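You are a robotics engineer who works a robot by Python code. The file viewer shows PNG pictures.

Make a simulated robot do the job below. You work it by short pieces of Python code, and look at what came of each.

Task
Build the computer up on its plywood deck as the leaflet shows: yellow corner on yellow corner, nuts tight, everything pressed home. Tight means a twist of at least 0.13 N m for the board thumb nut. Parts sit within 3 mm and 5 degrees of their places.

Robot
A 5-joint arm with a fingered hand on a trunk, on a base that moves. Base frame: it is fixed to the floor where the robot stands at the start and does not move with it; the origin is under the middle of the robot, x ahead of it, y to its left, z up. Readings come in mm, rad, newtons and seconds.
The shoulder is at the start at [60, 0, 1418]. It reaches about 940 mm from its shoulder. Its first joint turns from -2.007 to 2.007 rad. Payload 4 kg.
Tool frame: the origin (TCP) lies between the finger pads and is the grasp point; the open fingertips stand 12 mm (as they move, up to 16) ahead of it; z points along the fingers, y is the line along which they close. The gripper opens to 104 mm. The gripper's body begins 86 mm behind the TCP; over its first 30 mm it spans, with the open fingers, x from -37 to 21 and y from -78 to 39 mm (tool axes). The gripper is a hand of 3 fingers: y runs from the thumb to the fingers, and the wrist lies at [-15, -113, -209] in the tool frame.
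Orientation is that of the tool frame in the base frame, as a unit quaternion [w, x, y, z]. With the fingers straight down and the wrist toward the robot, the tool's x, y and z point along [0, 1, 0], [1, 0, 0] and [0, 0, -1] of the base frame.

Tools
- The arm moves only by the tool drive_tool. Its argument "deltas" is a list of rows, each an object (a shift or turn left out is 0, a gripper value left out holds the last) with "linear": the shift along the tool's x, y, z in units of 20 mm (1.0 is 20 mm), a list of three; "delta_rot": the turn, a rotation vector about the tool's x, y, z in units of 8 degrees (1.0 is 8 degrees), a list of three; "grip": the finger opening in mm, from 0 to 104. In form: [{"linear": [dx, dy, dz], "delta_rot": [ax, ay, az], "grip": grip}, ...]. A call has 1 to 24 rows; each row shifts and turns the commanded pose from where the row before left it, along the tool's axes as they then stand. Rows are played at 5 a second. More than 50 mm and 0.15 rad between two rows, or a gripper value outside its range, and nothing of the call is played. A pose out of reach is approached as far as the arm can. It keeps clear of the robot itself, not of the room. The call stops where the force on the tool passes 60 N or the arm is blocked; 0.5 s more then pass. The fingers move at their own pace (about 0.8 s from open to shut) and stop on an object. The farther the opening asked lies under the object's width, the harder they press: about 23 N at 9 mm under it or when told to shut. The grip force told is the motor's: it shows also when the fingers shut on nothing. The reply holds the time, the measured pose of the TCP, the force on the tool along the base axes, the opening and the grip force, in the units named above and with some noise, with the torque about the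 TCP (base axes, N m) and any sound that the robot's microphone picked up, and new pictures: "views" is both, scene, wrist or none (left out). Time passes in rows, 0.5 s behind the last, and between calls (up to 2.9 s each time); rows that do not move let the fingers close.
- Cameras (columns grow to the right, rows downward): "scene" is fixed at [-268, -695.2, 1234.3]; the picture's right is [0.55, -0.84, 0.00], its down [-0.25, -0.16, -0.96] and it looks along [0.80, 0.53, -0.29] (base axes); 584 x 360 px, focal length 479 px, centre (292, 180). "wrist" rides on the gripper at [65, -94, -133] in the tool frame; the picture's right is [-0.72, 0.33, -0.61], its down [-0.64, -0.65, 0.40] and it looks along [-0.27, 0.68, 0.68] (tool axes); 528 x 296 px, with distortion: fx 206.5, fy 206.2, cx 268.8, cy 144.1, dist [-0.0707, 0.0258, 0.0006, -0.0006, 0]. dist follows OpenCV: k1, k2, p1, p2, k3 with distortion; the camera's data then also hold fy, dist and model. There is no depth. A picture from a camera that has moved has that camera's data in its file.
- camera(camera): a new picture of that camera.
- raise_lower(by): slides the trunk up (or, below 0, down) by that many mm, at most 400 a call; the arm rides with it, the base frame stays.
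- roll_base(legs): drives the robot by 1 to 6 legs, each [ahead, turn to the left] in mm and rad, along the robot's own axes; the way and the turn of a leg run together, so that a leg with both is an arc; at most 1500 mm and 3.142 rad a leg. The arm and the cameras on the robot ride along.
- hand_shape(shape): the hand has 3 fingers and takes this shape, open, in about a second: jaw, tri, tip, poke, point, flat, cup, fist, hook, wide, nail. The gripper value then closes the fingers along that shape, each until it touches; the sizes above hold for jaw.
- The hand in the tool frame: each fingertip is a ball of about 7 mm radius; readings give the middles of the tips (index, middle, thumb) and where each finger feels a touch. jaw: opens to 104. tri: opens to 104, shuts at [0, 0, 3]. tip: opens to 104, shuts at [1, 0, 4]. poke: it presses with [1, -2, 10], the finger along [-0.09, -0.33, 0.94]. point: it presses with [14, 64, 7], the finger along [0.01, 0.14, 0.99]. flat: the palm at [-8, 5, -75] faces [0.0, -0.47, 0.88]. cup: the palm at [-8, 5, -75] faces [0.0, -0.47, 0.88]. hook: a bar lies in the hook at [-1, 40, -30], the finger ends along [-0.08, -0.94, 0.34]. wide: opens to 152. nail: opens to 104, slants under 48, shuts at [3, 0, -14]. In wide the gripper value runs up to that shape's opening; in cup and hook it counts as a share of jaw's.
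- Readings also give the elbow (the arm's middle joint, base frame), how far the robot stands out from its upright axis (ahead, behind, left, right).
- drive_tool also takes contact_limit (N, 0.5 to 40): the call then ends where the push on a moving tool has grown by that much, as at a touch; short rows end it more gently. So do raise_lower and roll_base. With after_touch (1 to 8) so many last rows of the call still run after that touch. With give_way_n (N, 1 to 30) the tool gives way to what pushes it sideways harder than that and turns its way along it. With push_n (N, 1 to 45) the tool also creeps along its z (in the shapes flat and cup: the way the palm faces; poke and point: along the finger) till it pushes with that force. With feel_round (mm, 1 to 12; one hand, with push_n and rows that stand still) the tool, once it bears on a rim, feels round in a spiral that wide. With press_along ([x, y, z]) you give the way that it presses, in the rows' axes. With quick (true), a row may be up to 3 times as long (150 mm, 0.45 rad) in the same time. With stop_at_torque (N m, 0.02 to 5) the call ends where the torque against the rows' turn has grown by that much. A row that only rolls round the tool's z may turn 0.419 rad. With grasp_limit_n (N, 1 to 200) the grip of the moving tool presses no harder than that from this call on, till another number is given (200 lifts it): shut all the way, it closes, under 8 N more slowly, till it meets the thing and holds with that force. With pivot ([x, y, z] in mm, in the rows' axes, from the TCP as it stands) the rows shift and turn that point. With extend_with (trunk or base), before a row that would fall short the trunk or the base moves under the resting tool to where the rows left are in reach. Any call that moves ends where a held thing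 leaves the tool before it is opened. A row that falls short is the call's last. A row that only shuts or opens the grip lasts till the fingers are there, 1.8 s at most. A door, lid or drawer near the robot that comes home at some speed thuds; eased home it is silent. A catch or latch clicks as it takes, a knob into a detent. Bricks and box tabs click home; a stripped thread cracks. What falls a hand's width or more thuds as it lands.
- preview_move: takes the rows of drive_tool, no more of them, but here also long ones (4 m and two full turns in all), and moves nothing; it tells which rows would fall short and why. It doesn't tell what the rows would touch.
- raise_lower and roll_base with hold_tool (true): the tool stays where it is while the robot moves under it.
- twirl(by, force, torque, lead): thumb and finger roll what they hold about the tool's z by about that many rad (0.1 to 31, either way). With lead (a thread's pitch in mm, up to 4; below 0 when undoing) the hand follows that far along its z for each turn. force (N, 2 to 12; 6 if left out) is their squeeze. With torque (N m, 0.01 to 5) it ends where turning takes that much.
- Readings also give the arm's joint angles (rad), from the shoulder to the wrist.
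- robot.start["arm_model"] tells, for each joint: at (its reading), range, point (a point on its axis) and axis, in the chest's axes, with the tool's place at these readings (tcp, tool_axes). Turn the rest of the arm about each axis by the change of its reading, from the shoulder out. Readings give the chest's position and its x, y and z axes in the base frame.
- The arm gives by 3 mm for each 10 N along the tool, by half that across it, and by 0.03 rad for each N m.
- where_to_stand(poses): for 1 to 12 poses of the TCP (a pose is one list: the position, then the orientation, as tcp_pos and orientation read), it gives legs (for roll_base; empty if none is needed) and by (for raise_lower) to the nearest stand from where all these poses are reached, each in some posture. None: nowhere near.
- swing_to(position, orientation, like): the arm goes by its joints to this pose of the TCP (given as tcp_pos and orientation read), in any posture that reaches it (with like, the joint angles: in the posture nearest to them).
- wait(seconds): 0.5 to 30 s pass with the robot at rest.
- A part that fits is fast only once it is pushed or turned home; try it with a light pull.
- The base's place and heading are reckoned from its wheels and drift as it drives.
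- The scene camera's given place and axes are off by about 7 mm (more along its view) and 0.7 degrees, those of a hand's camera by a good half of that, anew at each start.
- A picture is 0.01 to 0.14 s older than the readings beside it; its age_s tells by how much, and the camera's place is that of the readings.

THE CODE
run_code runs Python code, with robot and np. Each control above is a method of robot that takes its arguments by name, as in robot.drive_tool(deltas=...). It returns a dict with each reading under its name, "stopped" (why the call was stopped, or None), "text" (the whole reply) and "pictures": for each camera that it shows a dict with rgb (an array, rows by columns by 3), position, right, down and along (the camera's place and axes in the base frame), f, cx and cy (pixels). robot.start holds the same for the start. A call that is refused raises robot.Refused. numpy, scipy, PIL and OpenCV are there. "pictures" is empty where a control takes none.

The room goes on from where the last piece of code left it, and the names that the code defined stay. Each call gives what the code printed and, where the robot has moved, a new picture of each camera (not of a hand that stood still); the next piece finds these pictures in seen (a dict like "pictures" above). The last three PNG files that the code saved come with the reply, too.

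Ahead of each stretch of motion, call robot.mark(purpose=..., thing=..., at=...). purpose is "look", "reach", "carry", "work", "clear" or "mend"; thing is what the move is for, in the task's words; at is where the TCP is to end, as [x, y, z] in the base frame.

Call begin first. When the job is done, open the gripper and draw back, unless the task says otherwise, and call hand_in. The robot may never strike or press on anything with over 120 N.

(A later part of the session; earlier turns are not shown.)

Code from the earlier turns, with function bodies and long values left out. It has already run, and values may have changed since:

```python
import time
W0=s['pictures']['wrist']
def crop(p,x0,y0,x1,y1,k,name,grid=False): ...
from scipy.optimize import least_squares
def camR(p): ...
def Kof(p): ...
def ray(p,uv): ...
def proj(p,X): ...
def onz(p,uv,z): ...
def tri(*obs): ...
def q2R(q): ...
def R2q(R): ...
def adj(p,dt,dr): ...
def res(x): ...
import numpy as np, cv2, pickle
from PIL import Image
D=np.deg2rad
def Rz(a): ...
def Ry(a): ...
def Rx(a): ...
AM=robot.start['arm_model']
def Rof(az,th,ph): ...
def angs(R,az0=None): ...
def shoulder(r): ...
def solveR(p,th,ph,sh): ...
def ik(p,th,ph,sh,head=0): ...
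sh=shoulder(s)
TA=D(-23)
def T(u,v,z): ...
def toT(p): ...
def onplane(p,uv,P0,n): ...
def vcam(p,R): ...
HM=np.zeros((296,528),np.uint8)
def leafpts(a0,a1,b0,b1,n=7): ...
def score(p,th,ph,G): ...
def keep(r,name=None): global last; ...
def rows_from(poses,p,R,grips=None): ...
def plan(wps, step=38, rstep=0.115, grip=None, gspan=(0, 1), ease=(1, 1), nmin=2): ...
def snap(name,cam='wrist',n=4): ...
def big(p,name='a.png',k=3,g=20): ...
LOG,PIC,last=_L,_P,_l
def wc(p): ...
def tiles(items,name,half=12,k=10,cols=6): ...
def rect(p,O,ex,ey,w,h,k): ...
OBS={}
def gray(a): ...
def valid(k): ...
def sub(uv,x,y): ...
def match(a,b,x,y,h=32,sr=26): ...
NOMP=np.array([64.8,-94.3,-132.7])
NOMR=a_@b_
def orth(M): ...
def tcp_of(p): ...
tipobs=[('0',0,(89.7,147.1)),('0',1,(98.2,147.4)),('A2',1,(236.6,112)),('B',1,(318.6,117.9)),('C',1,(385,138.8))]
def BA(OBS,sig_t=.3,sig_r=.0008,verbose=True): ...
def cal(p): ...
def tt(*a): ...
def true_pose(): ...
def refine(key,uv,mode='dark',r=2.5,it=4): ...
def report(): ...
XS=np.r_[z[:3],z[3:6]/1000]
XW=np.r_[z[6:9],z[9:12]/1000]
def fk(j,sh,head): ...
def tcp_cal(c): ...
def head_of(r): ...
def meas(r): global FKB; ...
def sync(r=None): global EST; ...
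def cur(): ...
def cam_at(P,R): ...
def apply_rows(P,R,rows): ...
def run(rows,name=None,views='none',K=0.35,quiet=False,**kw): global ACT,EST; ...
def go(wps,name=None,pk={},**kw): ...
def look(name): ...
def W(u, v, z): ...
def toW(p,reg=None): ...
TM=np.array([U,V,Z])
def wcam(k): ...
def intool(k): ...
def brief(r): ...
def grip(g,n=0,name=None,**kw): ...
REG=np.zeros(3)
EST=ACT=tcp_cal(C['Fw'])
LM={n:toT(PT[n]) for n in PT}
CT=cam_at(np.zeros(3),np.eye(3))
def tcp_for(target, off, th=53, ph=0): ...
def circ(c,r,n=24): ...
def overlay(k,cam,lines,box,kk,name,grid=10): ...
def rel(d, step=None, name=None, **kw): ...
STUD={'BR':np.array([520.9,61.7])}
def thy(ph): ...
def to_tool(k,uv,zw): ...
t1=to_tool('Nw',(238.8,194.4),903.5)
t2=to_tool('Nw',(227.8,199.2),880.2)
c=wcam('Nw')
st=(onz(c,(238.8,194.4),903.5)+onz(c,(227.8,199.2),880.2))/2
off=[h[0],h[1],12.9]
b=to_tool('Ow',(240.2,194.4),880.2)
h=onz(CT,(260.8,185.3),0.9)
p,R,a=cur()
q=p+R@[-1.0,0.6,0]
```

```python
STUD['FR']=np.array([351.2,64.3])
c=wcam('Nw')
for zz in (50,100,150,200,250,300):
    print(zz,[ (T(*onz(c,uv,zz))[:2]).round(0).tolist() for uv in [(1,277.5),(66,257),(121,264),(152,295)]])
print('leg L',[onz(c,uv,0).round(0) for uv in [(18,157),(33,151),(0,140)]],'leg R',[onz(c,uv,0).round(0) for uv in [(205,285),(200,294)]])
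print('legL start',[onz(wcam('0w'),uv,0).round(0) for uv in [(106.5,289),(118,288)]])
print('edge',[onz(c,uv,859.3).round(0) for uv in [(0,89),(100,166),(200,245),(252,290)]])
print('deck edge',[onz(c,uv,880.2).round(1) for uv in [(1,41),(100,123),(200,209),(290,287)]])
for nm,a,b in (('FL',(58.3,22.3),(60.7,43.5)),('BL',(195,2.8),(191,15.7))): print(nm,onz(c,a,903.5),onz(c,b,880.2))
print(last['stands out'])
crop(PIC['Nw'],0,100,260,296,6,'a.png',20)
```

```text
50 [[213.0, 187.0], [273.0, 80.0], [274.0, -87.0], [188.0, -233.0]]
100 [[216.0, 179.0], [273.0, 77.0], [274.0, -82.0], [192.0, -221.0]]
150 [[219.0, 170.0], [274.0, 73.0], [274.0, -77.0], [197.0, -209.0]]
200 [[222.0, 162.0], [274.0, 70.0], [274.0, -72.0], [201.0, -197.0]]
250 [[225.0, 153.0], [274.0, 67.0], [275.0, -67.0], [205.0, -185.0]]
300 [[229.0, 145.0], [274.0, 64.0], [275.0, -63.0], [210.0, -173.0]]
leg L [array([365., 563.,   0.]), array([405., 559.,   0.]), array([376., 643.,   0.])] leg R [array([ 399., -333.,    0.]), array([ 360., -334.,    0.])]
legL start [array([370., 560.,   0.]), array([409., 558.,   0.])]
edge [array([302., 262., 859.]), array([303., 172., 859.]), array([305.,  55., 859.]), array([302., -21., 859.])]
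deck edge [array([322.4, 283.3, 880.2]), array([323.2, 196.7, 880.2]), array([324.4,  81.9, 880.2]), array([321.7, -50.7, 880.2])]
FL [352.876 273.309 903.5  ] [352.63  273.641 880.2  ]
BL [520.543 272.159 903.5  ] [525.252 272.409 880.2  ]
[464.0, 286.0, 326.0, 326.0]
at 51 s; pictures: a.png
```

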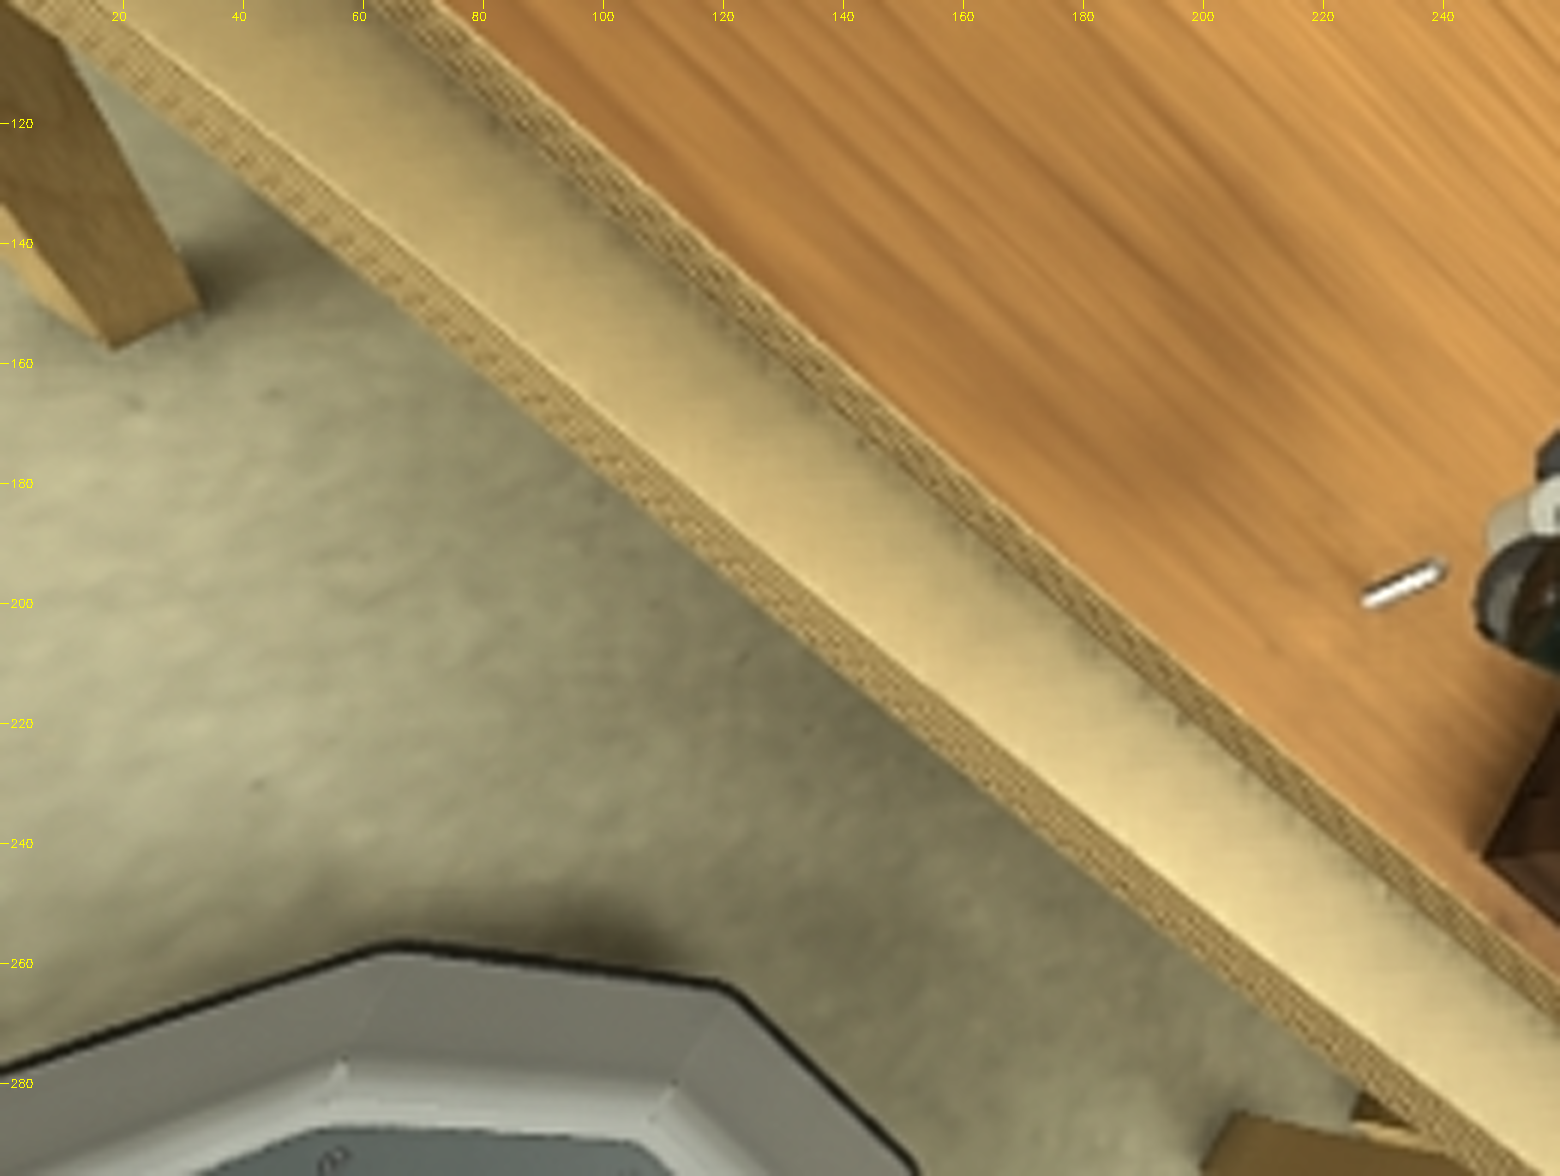

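```python
lib4=r'''
def fit_leaf():
    global LO,LX,LY
    Ls=np.array([LM[n] for n in LM if n[0]=='L']); m=Ls.mean(0); n=np.linalg.svd(Ls-m)[2][2]
    if n[2]<0:n=-n
    LX=np.cross([0,0,1.],n);LX/=np.linalg.norm(LX)
    if LX[1]>0: LX=-LX
    LY=np.cross(LX,n); LY*=-np.sign(LY[2]); o=np.array([716,310,1122.]); LO=o-n*((o-m)@n)
    return n,np.std((Ls-m)@n)
def handmask(k):
    m=cv2.dilate(HM,np.ones((7,7),np.uint8)); cv2.fillPoly(m,[np.array([(238,160),(300,105),(330,105),(330,240),(238,240)])],1); return m
BOXES=[((414,546,-66,22,880,923)),((318,548,-70,295,859,881))]
def occluded(c,X):
    o=c['position']; d=X-o; res=np.zeros(X.shape[:-1],bool)
    for b in BOXES:
        lo=np.array(b[0::2]);hi=np.array(b[1::2]); t1=(lo-o)/d;t2=(hi-o)/d
        res|=(np.minimum(t1,t2).max(-1)<np.maximum(t1,t2).min(-1))&(np.minimum(t1,t2).max(-1)<1)&(np.maximum(t1,t2).min(-1)>0)
    return res
def leafrect(k,c=None,kk=2):
    c=c or wcam(k); c=dict(c); c['rgb']=PIC[k]['rgb']
    im,uv=rect(c,LO,LX,LY,416,300,kk); h,w=c['rgb'].shape[:2]
    ok=(uv[...,0]>1)&(uv[...,1]>1)&(uv[...,0]<w-2)&(uv[...,1]<h-2)
    if k[-1]=='w': ii=np.clip(uv.astype(int),0,[527,295]); ok&=handmask(k)[ii[...,1],ii[...,0]]==0
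    gx,gy=np.meshgrid(np.arange(416*kk)/kk,np.arange(300*kk)/kk); ok&=~occluded(c,LO+gx[...,None]*LX+gy[...,None]*LY)
    a=np.gradient(uv,axis=0);b=np.gradient(uv,axis=1); J=np.stack([a,b],-1)*kk
    m=np.linalg.svd(J[::8,::8],compute_uv=False)[...,1]; m=cv2.resize(m,(416*kk,300*kk))
    return im,uv,ok,m
def ncc(A,B,x,y,h,sr):
    if y-h-sr<0 or x-h-sr<0 or y+h+sr>B.shape[0] or x+h+sr>B.shape[1]:
        Bp=cv2.copyMakeBorder(B,sr,sr,sr,sr,cv2.BORDER_REPLICATE); S=Bp[y-h:y+h+2*sr,x-h:x+h+2*sr]
    else: S=B[y-h-sr:y+h+sr,x-h-sr:x+h+sr]
    m=cv2.matchTemplate(S,A[y-h:y+h,x-h:x+h],cv2.TM_CCOEFF_NORMED); j,i=np.unravel_index(m.argmax(),m.shape)
    if min(i,j)==0 or max(i,j)==2*sr: return None
    dx=.5*(m[j,i-1]-m[j,i+1])/(m[j,i-1]-2*m[j,i]+m[j,i+1]);dy=.5*(m[j-1,i]-m[j+1,i])/(m[j-1,i]-2*m[j,i]+m[j+1,i])
    return x+i-sr+dx,y+j-sr+dy,m.max()
def leaf_obs(k,c=None,sr=14,h=28,thr=.9):
    im,uv,ok,m=leafrect(k,c); out={}; G=cv2.GaussianBlur(gray(im),(0,0),1.0); cache={}
    for n,(ref,x,y) in LPATCH.items():
        if m[y,x]<0.22 or not ok[y,x]: continue
        sg=round(float(np.sqrt(1+max(0,(1.1/m[y,x])**2-(1.1/LREF[ref][3][y,x])**2)))*2)/2
        if (ref,sg) not in cache: cache[ref,sg]=cv2.GaussianBlur(gray(LREF[ref][0]),(0,0),sg)
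        r=ncc(cache[ref,sg],G,x,y,h,sr)
        if r is None or r[2]<thr: continue
        X,Y=r[:2]
        if X<h or Y<h or not ok[int(Y)-h:int(Y)+h,int(X)-h:int(X)+h].all(): continue
        out[n]=sub(uv,X-.5,Y-.5)
    return out
'''
exec(lib4); print(fit_leaf(),LO,LX,LY)
LREF={k:leafrect(k) for k in ('Bw','Cw')}
LPATCH={}
for y in range(40,575,48):
    for x_ in range(45,805,50):
        best=None
        for k,(im,uv,ok,m) in LREF.items():
            if y+28<=600 and x_+28<=832 and ok[y-28:y+28,x_-28:x_+28].all() and (best is None or m[y,x_]>best[1]): best=(k,m[y,x_])
        if best:
            A=cv2.GaussianBlur(gray(LREF[best[0]][0][y-28:y+28,x_-28:x_+28]),(0,0),1.5);gx,gy=np.gradient(A)
            if np.linalg.eigvalsh([[np.mean(gx*gx),np.mean(gx*gy)],[np.mean(gx*gy),np.mean(gy*gy)]])[0]>8: LPATCH[f'L{x_}_{y}']=(best[0],x_,y)
print(len(LPATCH))
OB2={n:o for n,o in OBS.items() if n[0]!='L'}
for n,(ref,x_,y) in LPATCH.items(): OB2[n]={ref:sub(LREF[ref][1],x_-.5,y-.5)}
for k in ['A2w','Bw','Cw','Hw','Iw','Jw','Kw','Lw','Nw','Ow','Pw','0s']:
    o=leaf_obs(k); print(k,len(o))
    for n,uv in o.items(): OB2[n].setdefault(k,uv)
OB2={n:o for n,o in OB2.items() if len(o)>1}; print(len(OB2))
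extra={'sFLt':{'Nw':(58.3,22.3)},'sBLt':{'Nw':(195.2,2.8),'Hw':(53.5,30.3)},'sFRt':{'Nw':(238.8,194.4),'0s':(202.4,203.5)},'sBRt':{'Hw':(238,195.3),'Nw':(293.7,112),'Kw':(46.5,3.5),'Bw':(225.7,278.3)},'sp1':{'Kw':(227,192.4)},
'n1':{'Hw':(352,239)},'n2':{'Hw':(371,257.5)},'n3':{'Hw':(388.5,275)},'pFR':{'Kw':(125.5,287),'0s':(264.8,207.6)},'pBL':{'Kw':(152.5,35.5),'0s':(301,184)},'pBR':{'Kw':(232,113),'Hw':(333.5,244),'Cw':(170,259.7),'0s':(323,195)}}
tiles([(k,uv,n) for n,o in extra.items() for k,uv in o.items()],'a.png',half=9,k=11,cols=8)
```

```text
(array([-0.865,  0.008,  0.502]), np.float64(0.2953206737682631)) [ 713.297  310.026 1123.568] [-0.01 -1.    0.  ] [-0.502  0.005 -0.865]
122
A2w 35
Bw 80
Cw 45
Hw 36
Iw 29
Jw 19
Kw 11
Lw 5
Nw 46
Ow 43
Pw 40
0s 82
143
at 51 s; pictures: a.png
```

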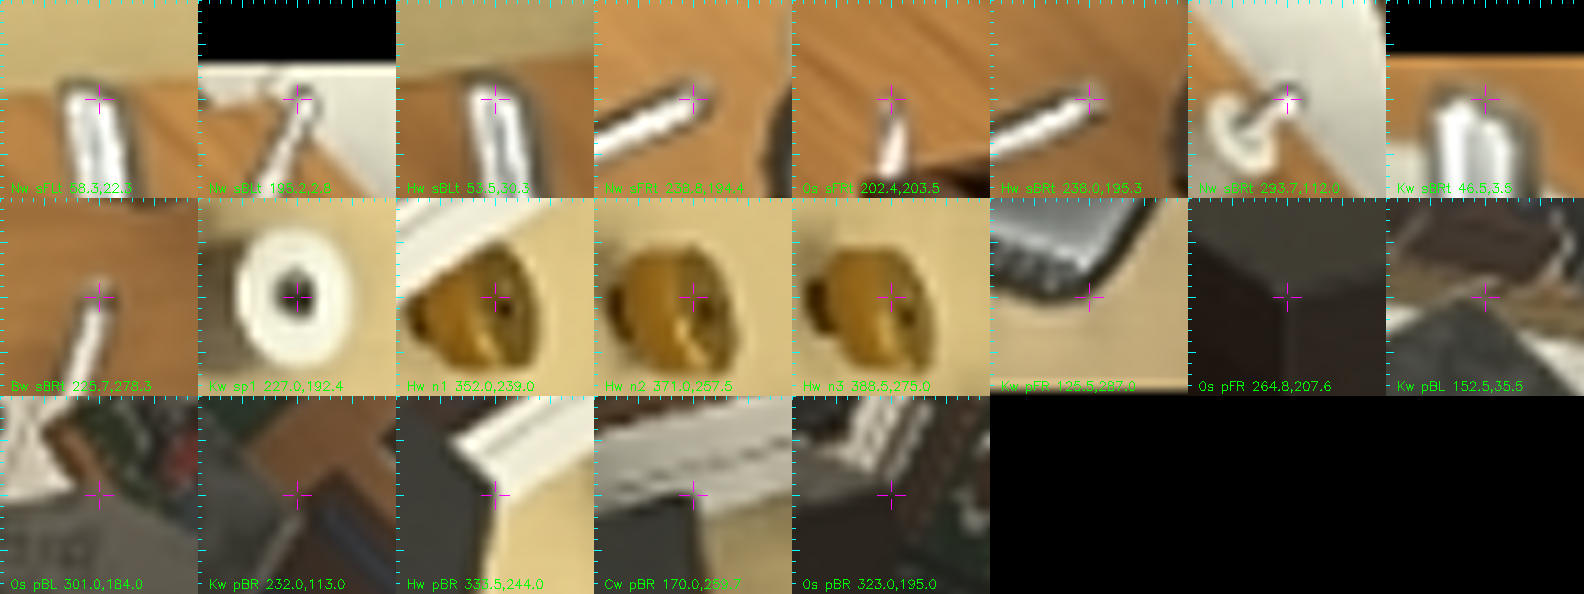

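```python
extra={'sFLt':{'Nw':(58.0,22.3)},'sBLt':{'Nw':(195.4,3.1),'Hw':(53.4,30.1)},'sFRt':{'Nw':(238.8,194.4),'0s':(202.4,203.8)},'sBRt':{'Hw':(238,195.3),'Nw':(293.6,112.1),'Kw':(45.6,4.0),'Bw':(225.7,278.3)},'sp1':{'Kw':(227,192.4)},
'n1':{'Hw':(352.9,239.9)},'n2':{'Hw':(372,258.6)},'n3':{'Hw':(390,276.7)}}
for n,o in extra.items(): OB2.setdefault(n,{}).update({k:np.array(v,float) for k,v in o.items()})
for k in ['0w','Aw','A2w','Bw','Cw','Dw','Ew','Fw']:
    p=PIC[k];Pc,Rc=tcp_of(p)
    if k=='0w': p['est']=((Pc+p['tcp'])/2,orth(Rc+p['R']))
    else:
        Pf,Rf=fk(p['joints'],sh,0); p['est']=(0.3*Pc+0.3*p['tcp']+0.4*(Pf-T(-0.3,0.1,2.3)),orth(Rc*.5+Rf*.25+p['R']*.25))
    p['reg']=np.zeros(3)
def nomcam(k):
    P,R=PIC[k]['est']; q={a:W0[a] for a in('f','fy','cx','cy','dist')}; q['position']=toT(P+R@NOMP); q['right'],q['down'],q['along']=NOMR@R.T@TM.T; return q
def toTcam(c):
    q=dict(c); q['position']=toT(c['position']); q['right'],q['down'],q['along']=camR(c)@TM.T; return q
def BA2(OB,sig_t=.45,sig_r=1.3,intr=False):
    names=list(OB); views=sorted({k for o in OB.values() for k in o if k[-1]=='w'}); NC={k:nomcam(k) for k in views}; SC=toTcam(PIC['0s'])
    n0=12+6*len(views)+3+3
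    def cams(z):
        C={'0s':adj(SC,z[:3],z[3:6]/1000)}
        for i,k in enumerate(views):
            d=z[12+6*i:18+6*i]; C[k]=adj(NC[k],z[6:9]+d[:3],(z[9:12]+d[3:])/1000); C[k]['f']=W0['f']+z[n0-3];C[k]['fy']=W0['fy']+z[n0-3];C[k]['cx']=W0['cx']+z[n0-2];C[k]['cy']=W0['cy']+z[n0-1]
        return C
    z0=np.r_[XS[:3],XS[3:]*1000,XW[:3],XW[3:]*1000,np.zeros(6*len(views)+6)]
    C=cams(z0); X0=np.array([LO+LX*LPATCH[n][1]/2+LY*LPATCH[n][2]/2 if n[0]=='L' else tri(*[(C[k],uv) for k,uv in OB[n].items()])[0] for n in names])
    idx={k:[i for i,n in enumerate(names) if k in OB[n]] for k in C}; uvs={k:np.array([OB[names[i]][k] for i in idx[k]]) for k in C}
    isL=np.array([n[0]=='L' for n in names]); LN=np.cross(LX,LY)
    sg={k:np.where(isL[idx[k]],0.15,0.3)[:,None] for k in C}
    def f(z):
        C=cams(z);X=z[n0:].reshape(-1,3);o=[]
        for k in C: o.append(((proj(C[k],X[idx[k]])-uvs[k])/sg[k]).ravel())
        for k,i,uv in tipobs:
            P,R=PIC[k+'w']['est']; o.append((proj(C['0s'],toT(P+R@PIC[k+'w']['tips'][i]))-uv)/0.6)
        Y=X[isL]-LO; pl=z[n0-6:n0-3]; o.append((Y@LN-pl[0]-pl[1]*(Y@LX)/100-pl[2]*(Y@LY)/100)/0.1)
        o+=[z[:3]/7,z[3:6]/12,z[6:9]/4,z[9:12]/7,(z[12:n0-6].reshape(-1,6)/np.r_[[sig_t]*3,[sig_r]*3]).ravel(),z[n0-3:n0]/(1 if intr else .01)]
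        return np.concatenate(o)
    sol=least_squares(f,np.r_[z0,X0.ravel()],loss='soft_l1',max_nfev=25); z=sol.x; C=cams(z); X=z[n0:].reshape(-1,3)
    sd=np.sqrt(np.diag(np.linalg.inv(sol.jac.T@sol.jac)))
    print('scene',z[:6],'+-',sd[:6]);print('wrist',z[6:12],'+-',sd[6:12],'intr',z[n0-3:n0])
    for i,k in enumerate(views): print(k,z[12+6*i:18+6*i].round(2),'rms',np.sqrt(np.mean((proj(C[k],X[idx[k]])-uvs[k])**2)).round(2),len(idx[k]))
    return z,C,dict(zip(names,X))
t0=time.time(); z,C,PT=BA2(OB2); print(time.time()-t0)
for n in PT:
    if n[0]!='L': print(n,PT[n].round(1),[np.round(proj(C[k],PT[n])-uv,1).tolist() for k,uv in OB2[n].items()])
```

```text
scene [ 4.348  8.971  0.813 12.136 11.547  1.72 ] +- [1.195 1.543 1.058 1.698 1.318 1.188]
wrist [ 0.651 -1.962 -4.64  -0.194  3.99  12.223] +- [0.616 0.607 0.544 1.181 0.969 1.248] intr [ 0.    -0.001 -0.   ]
0w [ 0.08 -0.23  0.08 -0.4  -0.28  0.63] rms 0.23 5
A2w [ 0.3  -0.08  0.19  0.45 -0.08 -0.7 ] rms 0.06 41
Aw [ 0.17  0.07 -0.03  0.21 -0.26  0.29] rms 0.13 5
Bw [ 0.2   0.45 -0.29 -1.02  0.08  1.36] rms 0.05 84
Cw [ 0.13 -0.32  0.04  0.14 -0.39 -0.61] rms 0.09 52
Dw [ 0.09  0.14 -0.3  -0.39 -0.59 -1.13] rms 0.17 10
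Ew [ 0.36  0.02  0.07  0.21 -0.22  0.38] rms 0.08 6
Fw [-0.56 -0.16  0.03 -0.21  0.38 -0.06] rms 0.12 7
Hw [-0.12  0.02  0.07 -0.24  0.91  4.75] rms 0.07 41
Iw [-0.19 -0.16  0.19 -0.25  0.14  0.72] rms 0.04 29
Jw [-0.22 -0.65 -0.06 -0.34  0.73 -0.57] rms 0.04 19
Kw [-0.24 -0.14 -0.74 -0.67 -0.02 -0.07] rms 0.07 13
Lw [-0.3   0.27  0.06  0.4   0.4   0.06] rms 0.01 5
Nw [-0.01  0.78 -0.06  1.28 -1.87 -1.14] rms 0.09 50
Ow [0.07 0.11 0.1  0.77 0.01 0.48] rms 0.04 43
Pw [ 0.11  0.05  0.21  0.24  0.64 -1.02] rms 0.04 40
42.47757411003113
hFR [343.8 365.  882.3] [[-0.0, 0.0], [-0.1, -0.1], [0.0, 0.1], [0.0, -0.1]]
hFL [345.1 572.2 882.5] [[0.2, 0.0], [-0.2, 0.0], [-0.0, -0.1]]
hBR [514.1 364.  881.6] [[-0.0, -0.0], [0.0, 0.1]]
sFLt [353.2 273.3 903.1] [[-0.0, 0.2], [-0.0, -0.7], [0.3, 0.3], [0.1, -0.0]]
sBLt [522.9 272.  902. ] [[-0.2, -0.2], [0.2, 0.0], [-0.1, 0.6], [0.2, 0.0], [-0.0, 0.0]]
sp1 [ 509.8 -116.7  869.7] [[0.1, 0.0], [0.2, -0.3], [-0.3, -0.0]]
sp2 [ 529.5 -344.2  870.6] [[0.0, 0.1], [-0.2, 0.1], [0.1, -0.2]]
n1 [ 614.  -163.3  873.5] [[-0.0, 0.0], [-0.0, -0.0], [-0.1, 0.1], [0.2, -0.1]]
n2 [ 613.6 -223.1  873.5] [[-0.2, -0.1], [-0.0, -0.0], [-0.0, 0.1], [0.1, -0.1], [-0.1, 0.1], [0.2, 0.1]]
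tFL [307.4 624.  857.8] [[-0.3, -0.0], [0.1, 0.1], [0.1, -0.1]]
hsp [605.1 512.6 927.8] [[0.0, -0.0], [-0.1, 0.1]]
ssd1a [ 691.7 -160.6  946.8] [[-0.0, 0.1], [0.1, -0.1]]
ssd1b [ 691.1 -217.2  946.7] [[0.0, -0.2], [-0.1, 0.1]]
ssd1c [ 691.4 -161.   902.3] [[-0.1, 0.3], [0.2, -0.2]]
ssd1d [ 690.7 -217.3  903.6] [[0.1, -0.4], [-0.2, 0.2]]
fh [ 422.2 -424.7  879.7] [[0.1, 0.3], [-0.1, -0.0], [0.0, -0.2]]
deckFL [323.3 293.9 879.8] [[-0.0, -0.1], [0.2, 0.0], [-0.6, 0.2]]
n3 [ 612.9 -283.2  873.7] [[0.2, -0.1], [-0.0, 0.0], [-0.0, 0.3], [-0.0, -0.0], [-0.0, -0.4]]
n4 [ 612.4 -343.2  873.4] [[0.2, -0.0], [0.1, -0.1], [-0.2, 0.1], [-0.0, -0.0]]
gfxa [ 486.  -300.1  926.1] [[0.1, 0.1], [0.0, -0.1], [-0.1, 0.2], [0.1, -0.1]]
snda [ 458.1 -354.3  915. ] [[0.7, -0.0], [0.1, -0.5], [-0.2, 0.3]]
s2b [ 689.9 -337.7  946.2] [[0.2, 0.1], [-0.1, 0.2], [-0.1, -0.1]]
s2c [ 689.3 -280.9  903.8] [[-0.0, -0.2], [-0.3, 0.4], [0.1, 0.0]]
s2d [ 689.2 -337.6  903.4] [[-0.2, 0.0], [0.0, -0.1], [-0.0, -0.1], [0.1, 0.1]]
sp2b [ 585.2 -367.6  870.4] [[-0.0, -0.0], [0.1, -0.0], [-0.1, 0.1]]
sFRt [350.8  65.2 902.7] [[-0.0, 0.0], [0.0, -0.0]]
sBRt [521.1  63.9 903.1] [[-0.2, 0.2], [0.5, -0.6], [0.0, 0.1], [-0.2, -0.0]]
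at 51 s; pictures: none, as the robot has not moved
```

```python
XS=np.r_[z[:3],z[3:6]/1000];XW=np.r_[z[6:9],z[9:12]/1000]; LM=dict(PT); CT=cam_at(np.zeros(3),np.eye(3))
for k in C:
    if k[-1]=='w': PIC[k]['fix']=C[k]
for k in ('FL','BL','FR','BR'): STUD[k]=LM['s'+k+'t'][:2]
rg=np.array(AM['range'])[[0,1,3,5,6]]
for zs in (1419,1360,1320,1280,1240):
    for zz in (872,960,1020):
        ok=[r_ for r_ in range(250,830,10) if (j:=ik([r_,0,zz],D(53),0,np.array([0,0,zs]))) is not None and (j>rg[:,0]+.05).all() and (j<rg[:,1]-.05).all() and j[2]>0.5]
        print(zs,zz,ok[0],ok[-1],end=' | ')
    print()
A2=wcam('A2w')
for n,uv,zz in [('sp3',(152.8,106.3),870.8),('sp4',(161.8,62),870.8)]: print(n,onz(A2,uv,zz))
```

```text
1419 872 250 710 | 1419 960 260 750 | 1419 1020 330 770 | 
1360 872 250 740 | 1360 960 330 770 | 1360 1020 370 790 | 
1320 872 270 760 | 1320 960 360 780 | 1320 1020 390 790 | 
1280 872 320 770 | 1280 960 380 790 | 1280 1020 400 800 | 
1240 872 360 780 | 1240 960 390 800 | 1240 1020 400 800 | 
sp3 [581.971 428.642 870.8  ]
sp4 [713.384 521.976 870.8  ]
at 51 s; pictures: none, as the robot has not moved
```

```python
robot.mark(purpose='clear',thing='spacer',at=list(W(440,50,1050)))
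r=grip(24,quiet=True)
r=go([(W(353,64,930),53,0),(W(400,58,1000),53,0),(W(460,45,1045),53,0)],pk=dict(grip=30,gspan=(.3,1)))
robot.mark(purpose='reach',thing='spacer',at=list(W(582,429,872)))
r=keep(robot.raise_lower(by=-60)); brief(r); sync()
h0=head_of(last); turn=(TA-np.pi/2)-h0; print(turn)
r=keep(robot.roll_base(legs=[[0,float(turn)]],hold_tool=True)); print(r['text']); sync(); print(toW(EST[0]),toW(shoulder(last)))
```

```text
t 54.5 az,th,ph [ 0.8 53.1  0. ] F [ 0.3 -0.1 -0.5] M [ 0.004 -0.009  0.03 ] gap 29.6 gf 0.1 
   rows 7 est [ 459.8   44.8 1045.1] meas-cmd [-0.7 -0.7  0.4] [ 0.03  0.05 -0.19] tips [[-0.1, 21.5, 4.4], [-8.0, -3.9, -47.0], [0.4, -23.2, 2.9]]
t 55.8 az,th,ph [ 0.9 53.1 -0.1] F [0.6 0.3 0.4] M [-0.015 -0.017 -0.01 ] gap 29.6 gf 0.0 
-1.9722220547535922
time_s: 57.9
tcp_pos: [439.1, -138.1, 985.2]
orientation: [-0.003, 0.829, 0.559, 0.004]
force: [0.4, -0.4, -0.1]
moment: [0.0, 0.02, 0.03]
finger_gap: 29.6
grip_force: 0.1
shape: tip
fingertips: [[-0.1, 21.5, 4.4], [-8.0, -3.9, -47.0], [0.4, -23.2, 2.9]]
joint angles: [0.253, 0.859, 0.0, 2.37, 0.0, -0.731, 0.014]
elbow: [320.4, -109.8, 1551.2]
trunk travel left (down, up): [-871.0, 119.0]
robot x, y, heading: [-2.5, 3.7, -0.117]
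stands out: [500.0, 286.0, 326.0, 326.0]
chest position: [0.3, 1.1, 1358.4]
chest axes: [[0.9929, -0.1192, -0.0001], [0.1192, 0.9929, -0.0001], [0.0001, 0.0001, 1.0]]
cut short: leg 1
[458.152  44.226 984.635] [  57.535   17.632 1358.494]
at 58 s; pictures: scene, wrist
```

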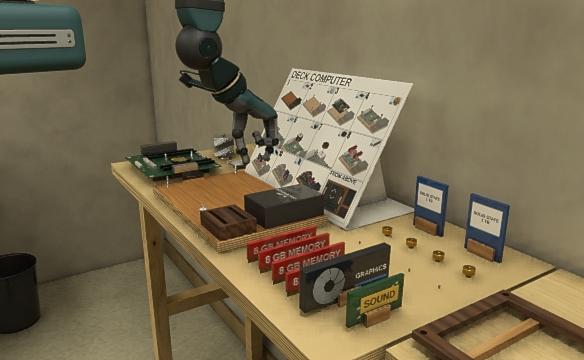

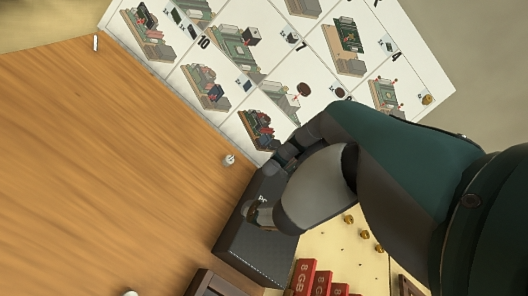

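```python
def base_state():
    c=toW(np.array(last['chest position'])); H=head_of(last)-TA-REG[2]; return c[:2],H
def roll(legs,**kw):
    global ACT
    r=keep(robot.roll_base(legs=[[float(a),float(b)] for a,b in legs],**kw)); brief(r); sync(); ACT=EST
    c,H=base_state(); print('   base',c.round(1),'H',round(np.rad2deg(H),2),'shoulder',toW(shoulder(last)).round(1),'tcp',toW(EST[0]).round(1),r['stands out']); return r
c,H=base_state()
r=roll([[0,D(-90)-H],[-(528-c[1]),0]])
look('Q'); big(PIC['Qw'])
```

```text
t 65.5 az,th,ph [-104.1   53.     0.8] F [ 0.6  0.1 -0.5] M [-0.021 -0.052  0.   ] gap 29.6 gf 0.1 
   base [  0.1 523.6] H -89.64 shoulder [   0.3  463.6 1358.3] tcp [-81.3  71.3 984.2] [501.0, 286.0, 326.0, 326.0]
at 66 s; pictures: scene, wrist, a.png
```

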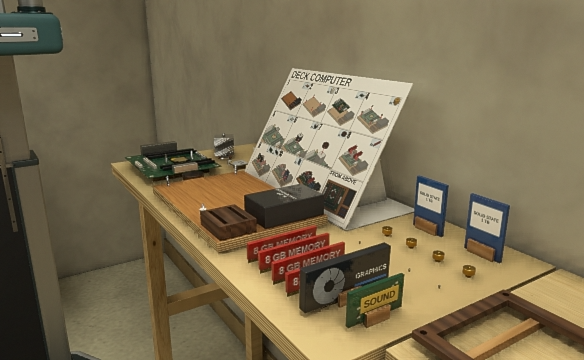

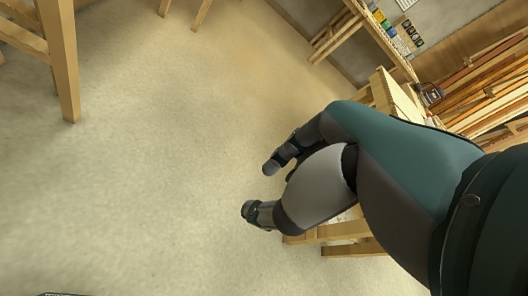

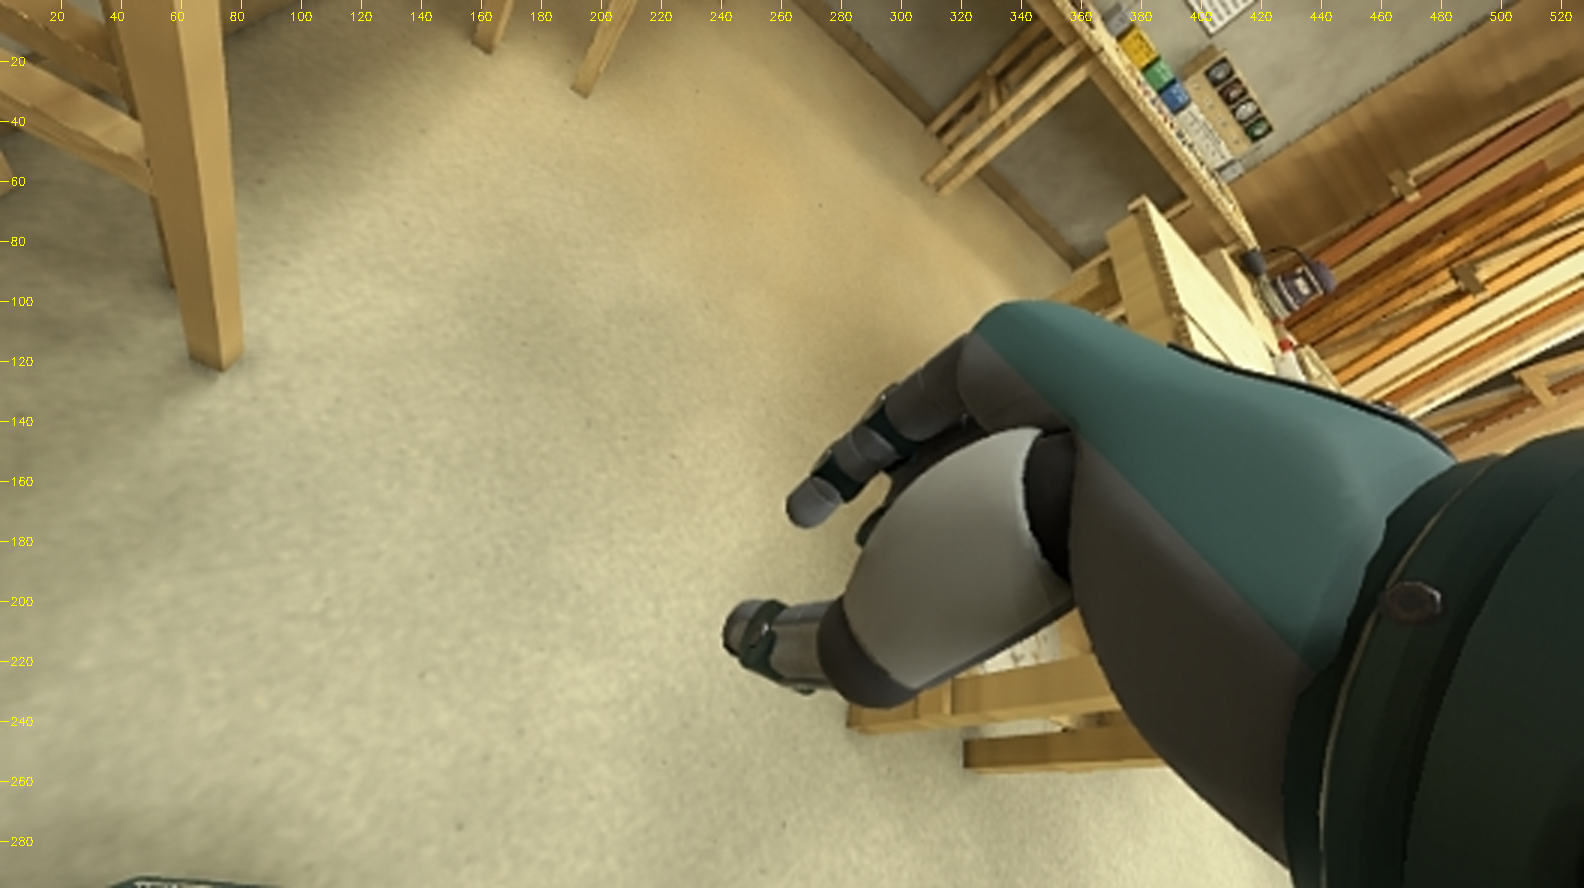

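```python
print('bench leg',onz(wcam('Qw'),(283,243),0),onz(wcam('Qw'),(321,256),0),'table leg',onz(wcam('Qw'),(74,123),0))
shW=toW(shoulder(last))
def polar(rad,al,zz): return W(shW[0]+rad*np.cos(D(al)),shW[1]+rad*np.sin(D(al)),zz)
r=go([(polar(410,-80,988),53,0),(polar(425,-55,992),53,0),(polar(450,-32,992),53,0),(W(470,340,985),53,0)],'R',pk=dict(step=45,rstep=.14))
big(PIC['Rw'])
```

```text
bench leg [-935.914 -142.344    0.   ] [-1313.57   -135.725     0.   ] table leg [ 361.742 -337.873    0.   ]
t 69.4 az,th,ph [-16.6  53.2  -0. ] F [-0.8 -0.7 -0.2] M [-0.009 -0.004  0.01 ] gap 29.6 gf 0.0 
   rows 17 est [469.6 340.4 985.5] meas-cmd [-1.2  1.2  1.3] [-0.02  0.07 -0.02] tips [[-0.1, 21.5, 4.4], [-8.0, -3.9, -47.0], [0.4, -23.2, 2.9]]
at 69 s; pictures: scene, wrist, a.png
```

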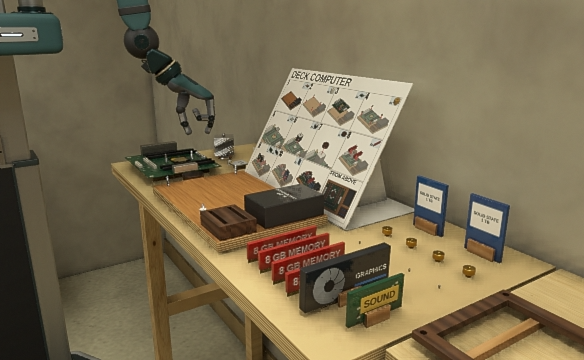

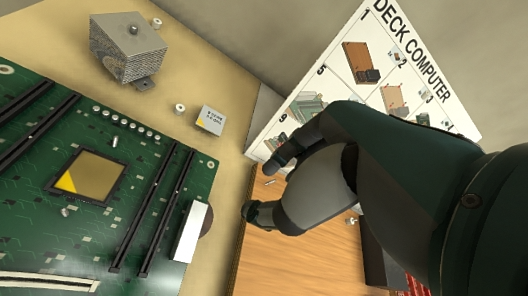

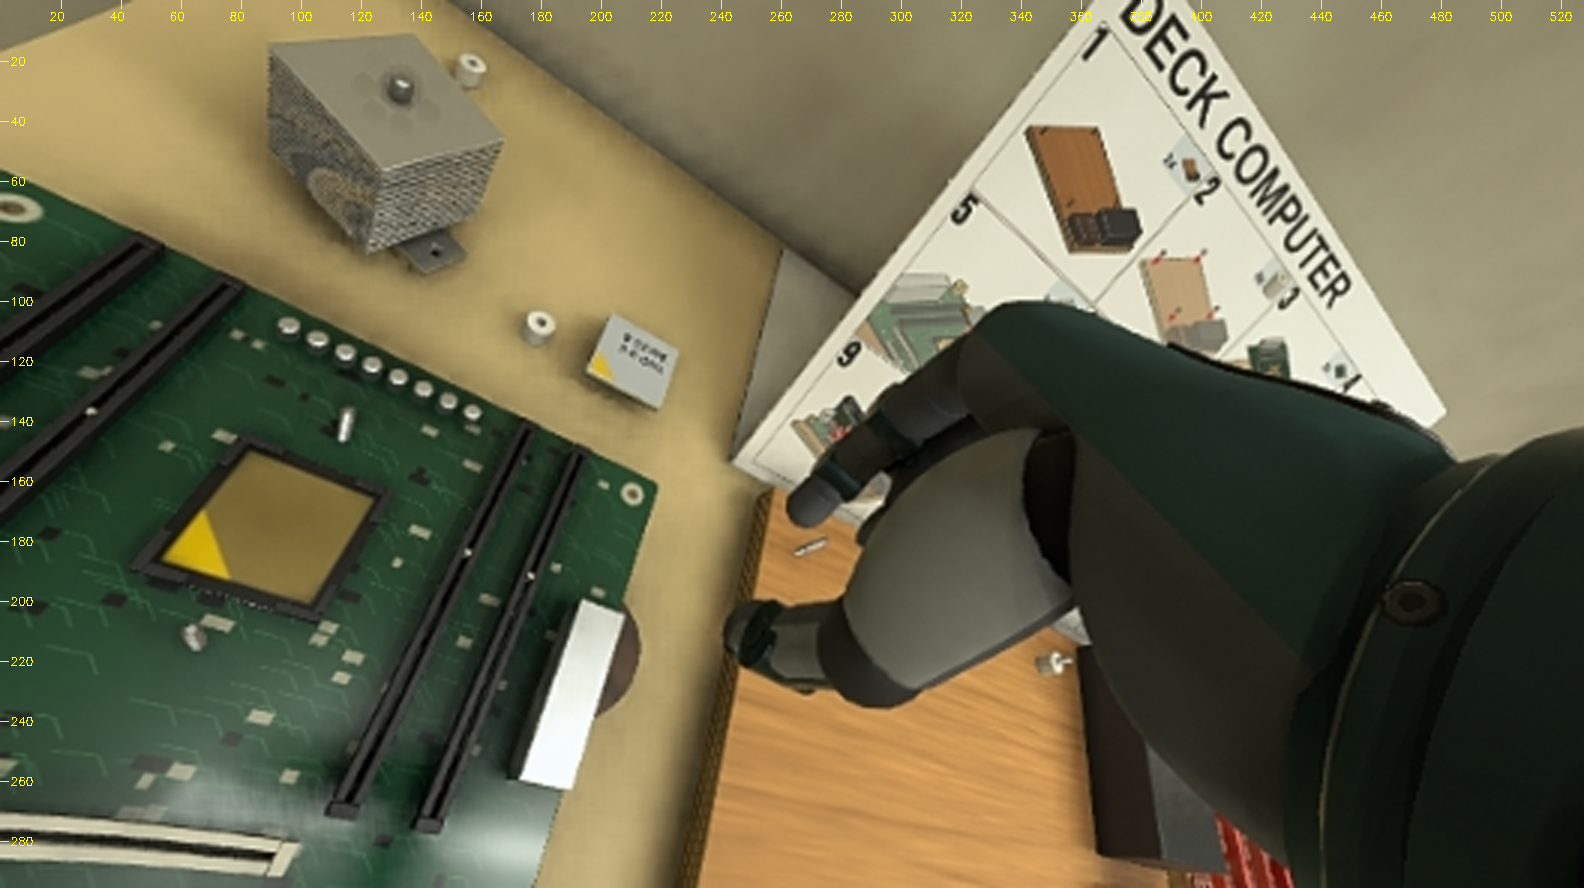

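```python
lib5=r'''
def register(k,obs={},leaf=True,sxy=10,sth=.015,update=True,sr=24,st=.5,srot=.0018):
    global REG
    p=PIC[k]; p.pop('fix',None); g0=p['reg'].copy(); c0=cam_at(*p['est']); piv=np.array(last['chest position'])[:2]
    def regof(x):
        R2=Rz(x[2])[:2,:2]; return np.r_[R2@(g0[:2]-piv)+piv+x[:2],g0[2]+x[2]]
    def cam(x):
        g=regof(x); c=adj(c0,x[3:6],x[6:9]); q=dict(c); q['position']=toW(c['position'],g); q['right'],q['down'],q['along']=camR(c)@Rz(g[2])@TM.T; q['rgb']=p['rgb']; return q
    x=np.zeros(9); M=[(LM[n] if isinstance(n,str) else np.array(n,float),np.array(uv,float),.35) for n,uv in obs.items()]
    def solve(O,x):
        X=np.array([o[0] for o in O]);uv=np.array([o[1] for o in O]);sg=np.array([o[2] for o in O])[:,None]
        f=lambda x:np.r_[((proj(cam(x),X)-uv)/sg).ravel(),x/np.r_[sxy,sxy,sth,st,st,st,srot,srot,srot]]
        s_=least_squares(f,x,x_scale=[1,1,.002,1,1,1,.002,.002,.002],loss='soft_l1'); return s_.x,np.atleast_2d(proj(cam(s_.x),X)-uv)
    if M: x,e=solve(M,x)
    nL=0
    if leaf:
        for s_ in (sr,8):
            o=leaf_obs(k,cam(x),sr=s_); L=[(LM[n],uv,.25) for n,uv in o.items() if n in LM]; nL=len(L)
            if L or M: x,e=solve(M+L,x)
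    print('reg',k,'leaf',nL,'drift',toT(np.r_[x[:2],0])[:2].round(1),round(np.rad2deg(x[2]),2),'extra',x[3:6].round(2),(x[6:]*1000).round(1),'rms',np.sqrt((e**2).mean()).round(2),e[:len(M)].round(1).tolist())
    p['fix']=cam(x); p['reg']=regof(x)
    if update: REG=regof(x)
    print('   tcp',toW(p['est'][0],p['reg']).round(1),'shoulder',toW(shoulder(last)).round(1),'H',round(np.rad2deg(base_state()[1]),2))
    return p['fix']
'''
exec(lib5)
o={'hBR':refine('Rw',(210,164),r=2.5),'sBLt':(274.3,180.3),'sBRt':(355.6,219),'hsp':(133,28)}
c=register('Rw',{k:o[k] for k in('hBR','sBLt','sBRt')})
tiles([('Rw',proj(c,LM[n]),n) for n in o]+[('Rw',(179.7,106.7)),('Rw',(157,21))],'a.png',half=9,k=12,cols=6)
a3=refine('Rw',(179.7,106.7),r=2);a4=refine('Rw',(157,21),r=2)
print(tri((c,a3),(A2,(152.8,106.3))),onz(c,a3,870.8));print(tri((c,a4),(A2,(161.8,62))),onz(c,a4,870.8))
def ortho(k,u0,u1,v0,v1,zz,kk=4,name=None,c=None):
    c=dict(c or wcam(k)); c['rgb']=PIC[k]['rgb']
    im,uv=rect(c,np.array([u1,v1,zz],float),np.array([0,-1.,0]),np.array([-1.,0,0]),v1-v0,u1-u0,kk)
    if name:
        o=im.copy(); st=10 if kk>=5 else 20
        for v in range(int(np.ceil(v0/st))*st,int(v1)+1,st): X=int((v1-v)*kk); cv2.line(o,(X,0),(X,9),(255,255,0),1); cv2.putText(o,str(v),(X-12,21),0,.38,(255,255,0),1)
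        for u in range(int(np.ceil(u0/st))*st,int(u1)+1,st): Y=int((u1-u)*kk); cv2.line(o,(0,Y),(9,Y),(255,255,0),1); cv2.putText(o,str(u),(11,Y+4),0,.38,(255,255,0),1)
        Image.fromarray(o).save(name)
    return im
ortho('Rw',325,535,345,595,882,5,'b.png');ortho('A2w',325,535,345,595,882,5,'c.png');
```

```text
reg Rw leaf 27 drift [ 8.6 -0.7] -0.47 extra [ 0.25 -0.14 -0.31] [-0.  -1.2  0.8] rms 0.17 [[-0.5, 0.0], [0.1, -0.4], [1.0, 0.4]]
   tcp [462.5 344.9 985.5] shoulder [  -7.6  465.3 1358.9] H -89.16
(array([581.434, 428.195, 871.469]), [array([-0.,  0.]), array([ 0., -0.])]) [581.956 428.174 870.8  ]
(array([713.697, 522.034, 871.141]), [array([-0.1,  0.3]), array([ 0.1, -0.2])]) [714.894 522.309 870.8  ]
at 69 s; pictures: a.png, b.png, c.png
```

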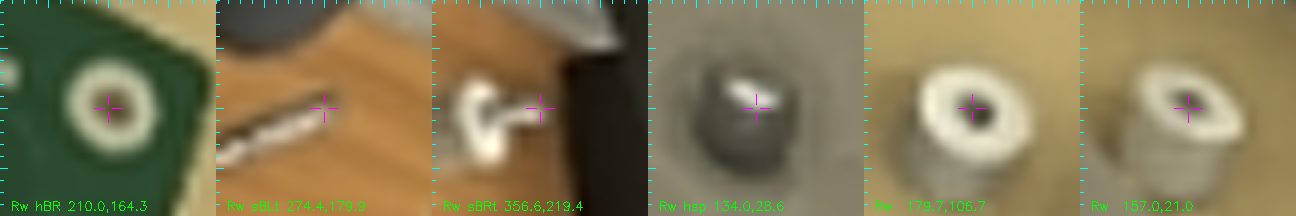

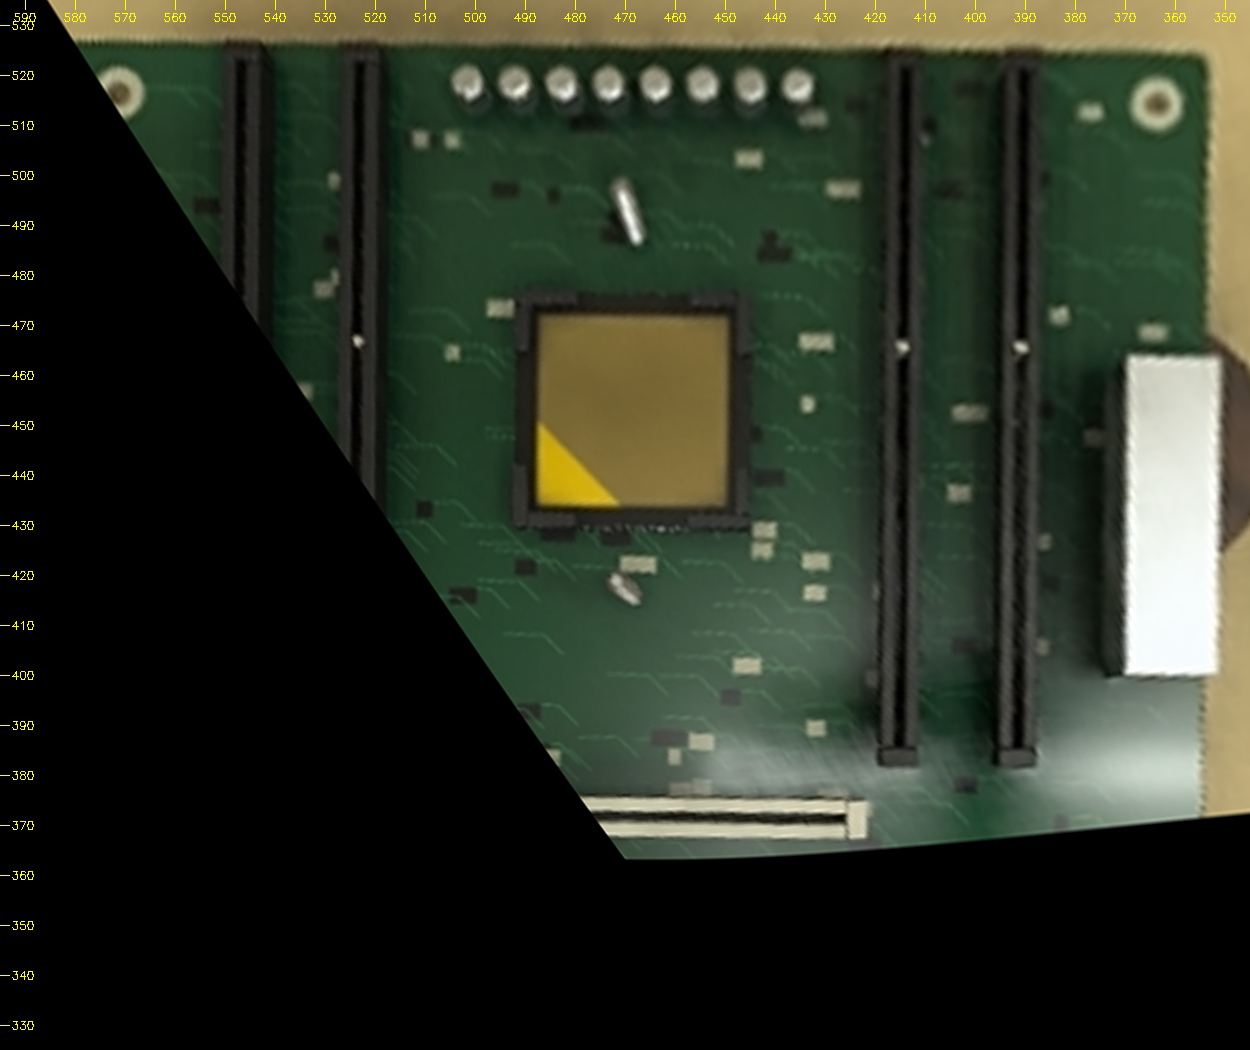

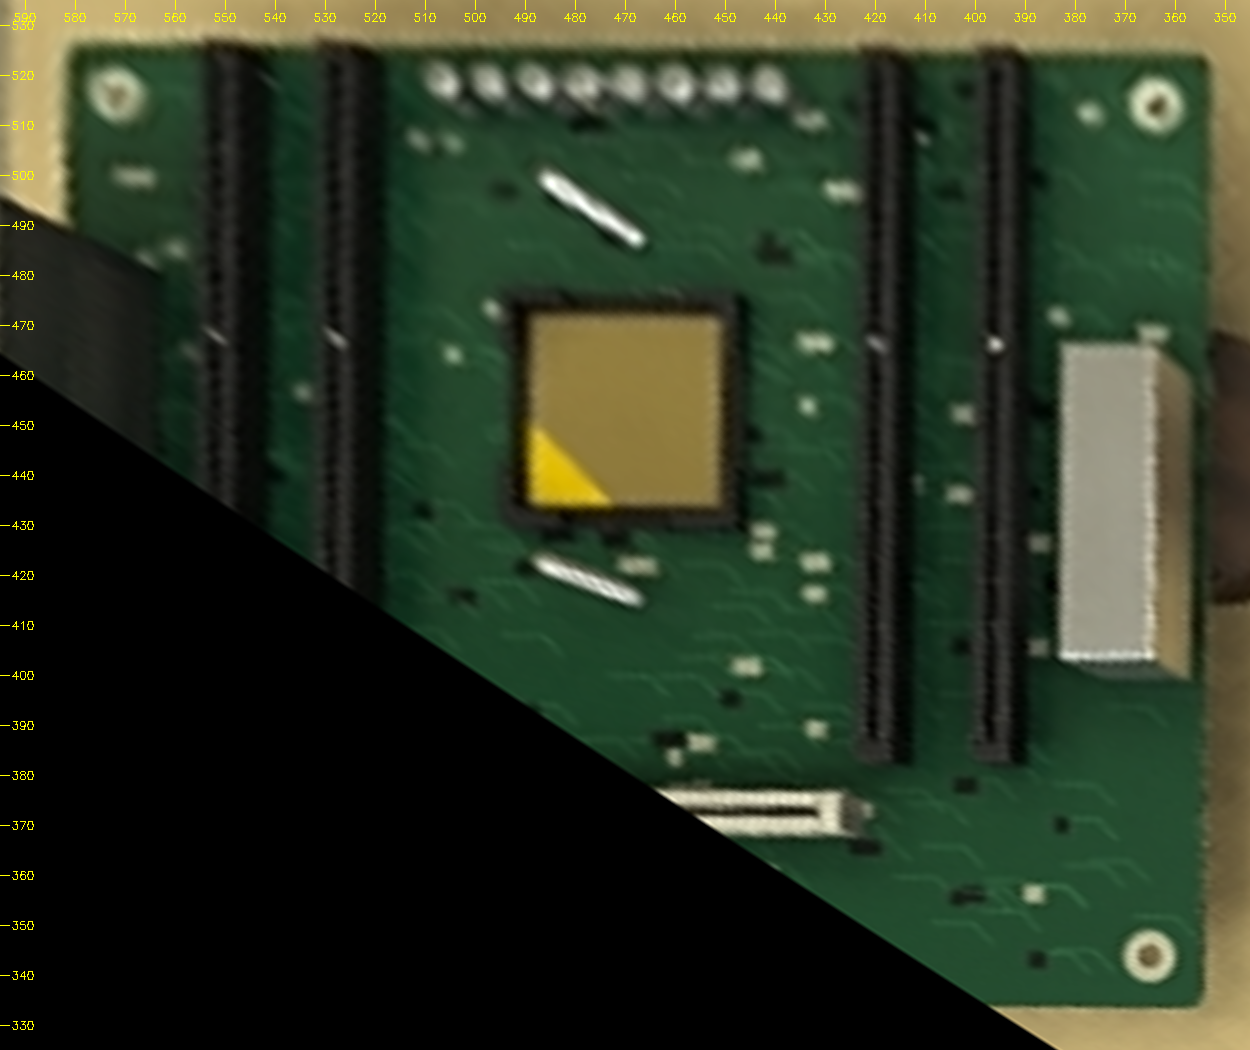

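```python
LM['sp3']=np.array([581.6,428.2,871.]);LM['sp4']=np.array([714,522.1,871.])
r=go([(W(550,405,960),53,0),(W(582.3,428.3,900),53,0)],'S',pk=dict(grip=24,gspan=(0,.5)))
a=refine('Sw',proj(wcam('Sw'),LM['sp3']),r=3); print(a,onz(wcam('Sw'),a,871.0),to_tool('Sw',a,871.0))
big(PIC['Sw'])
```

```text
t 71.4 az,th,ph [-5.1 52.8  0.1] F [ 0.4 -0.4  0.9] M [-0.009 -0.004 -0.01 ] gap 24.2 gf 0.0 
   rows 7 est [582.3 428.5 900.6] meas-cmd [0.  0.5 1.8] [ 0.07 -0.17 -0.11] tips [[0.8, 19.1, 3.5], [-9.3, -4.5, -47.4], [0.2, -19.9, 3.3]]
[244.614 194.385] [580.9   428.622 871.   ] [ 0.013 -1.441 29.62 ]
at 71 s; pictures: scene, wrist, a.png
```

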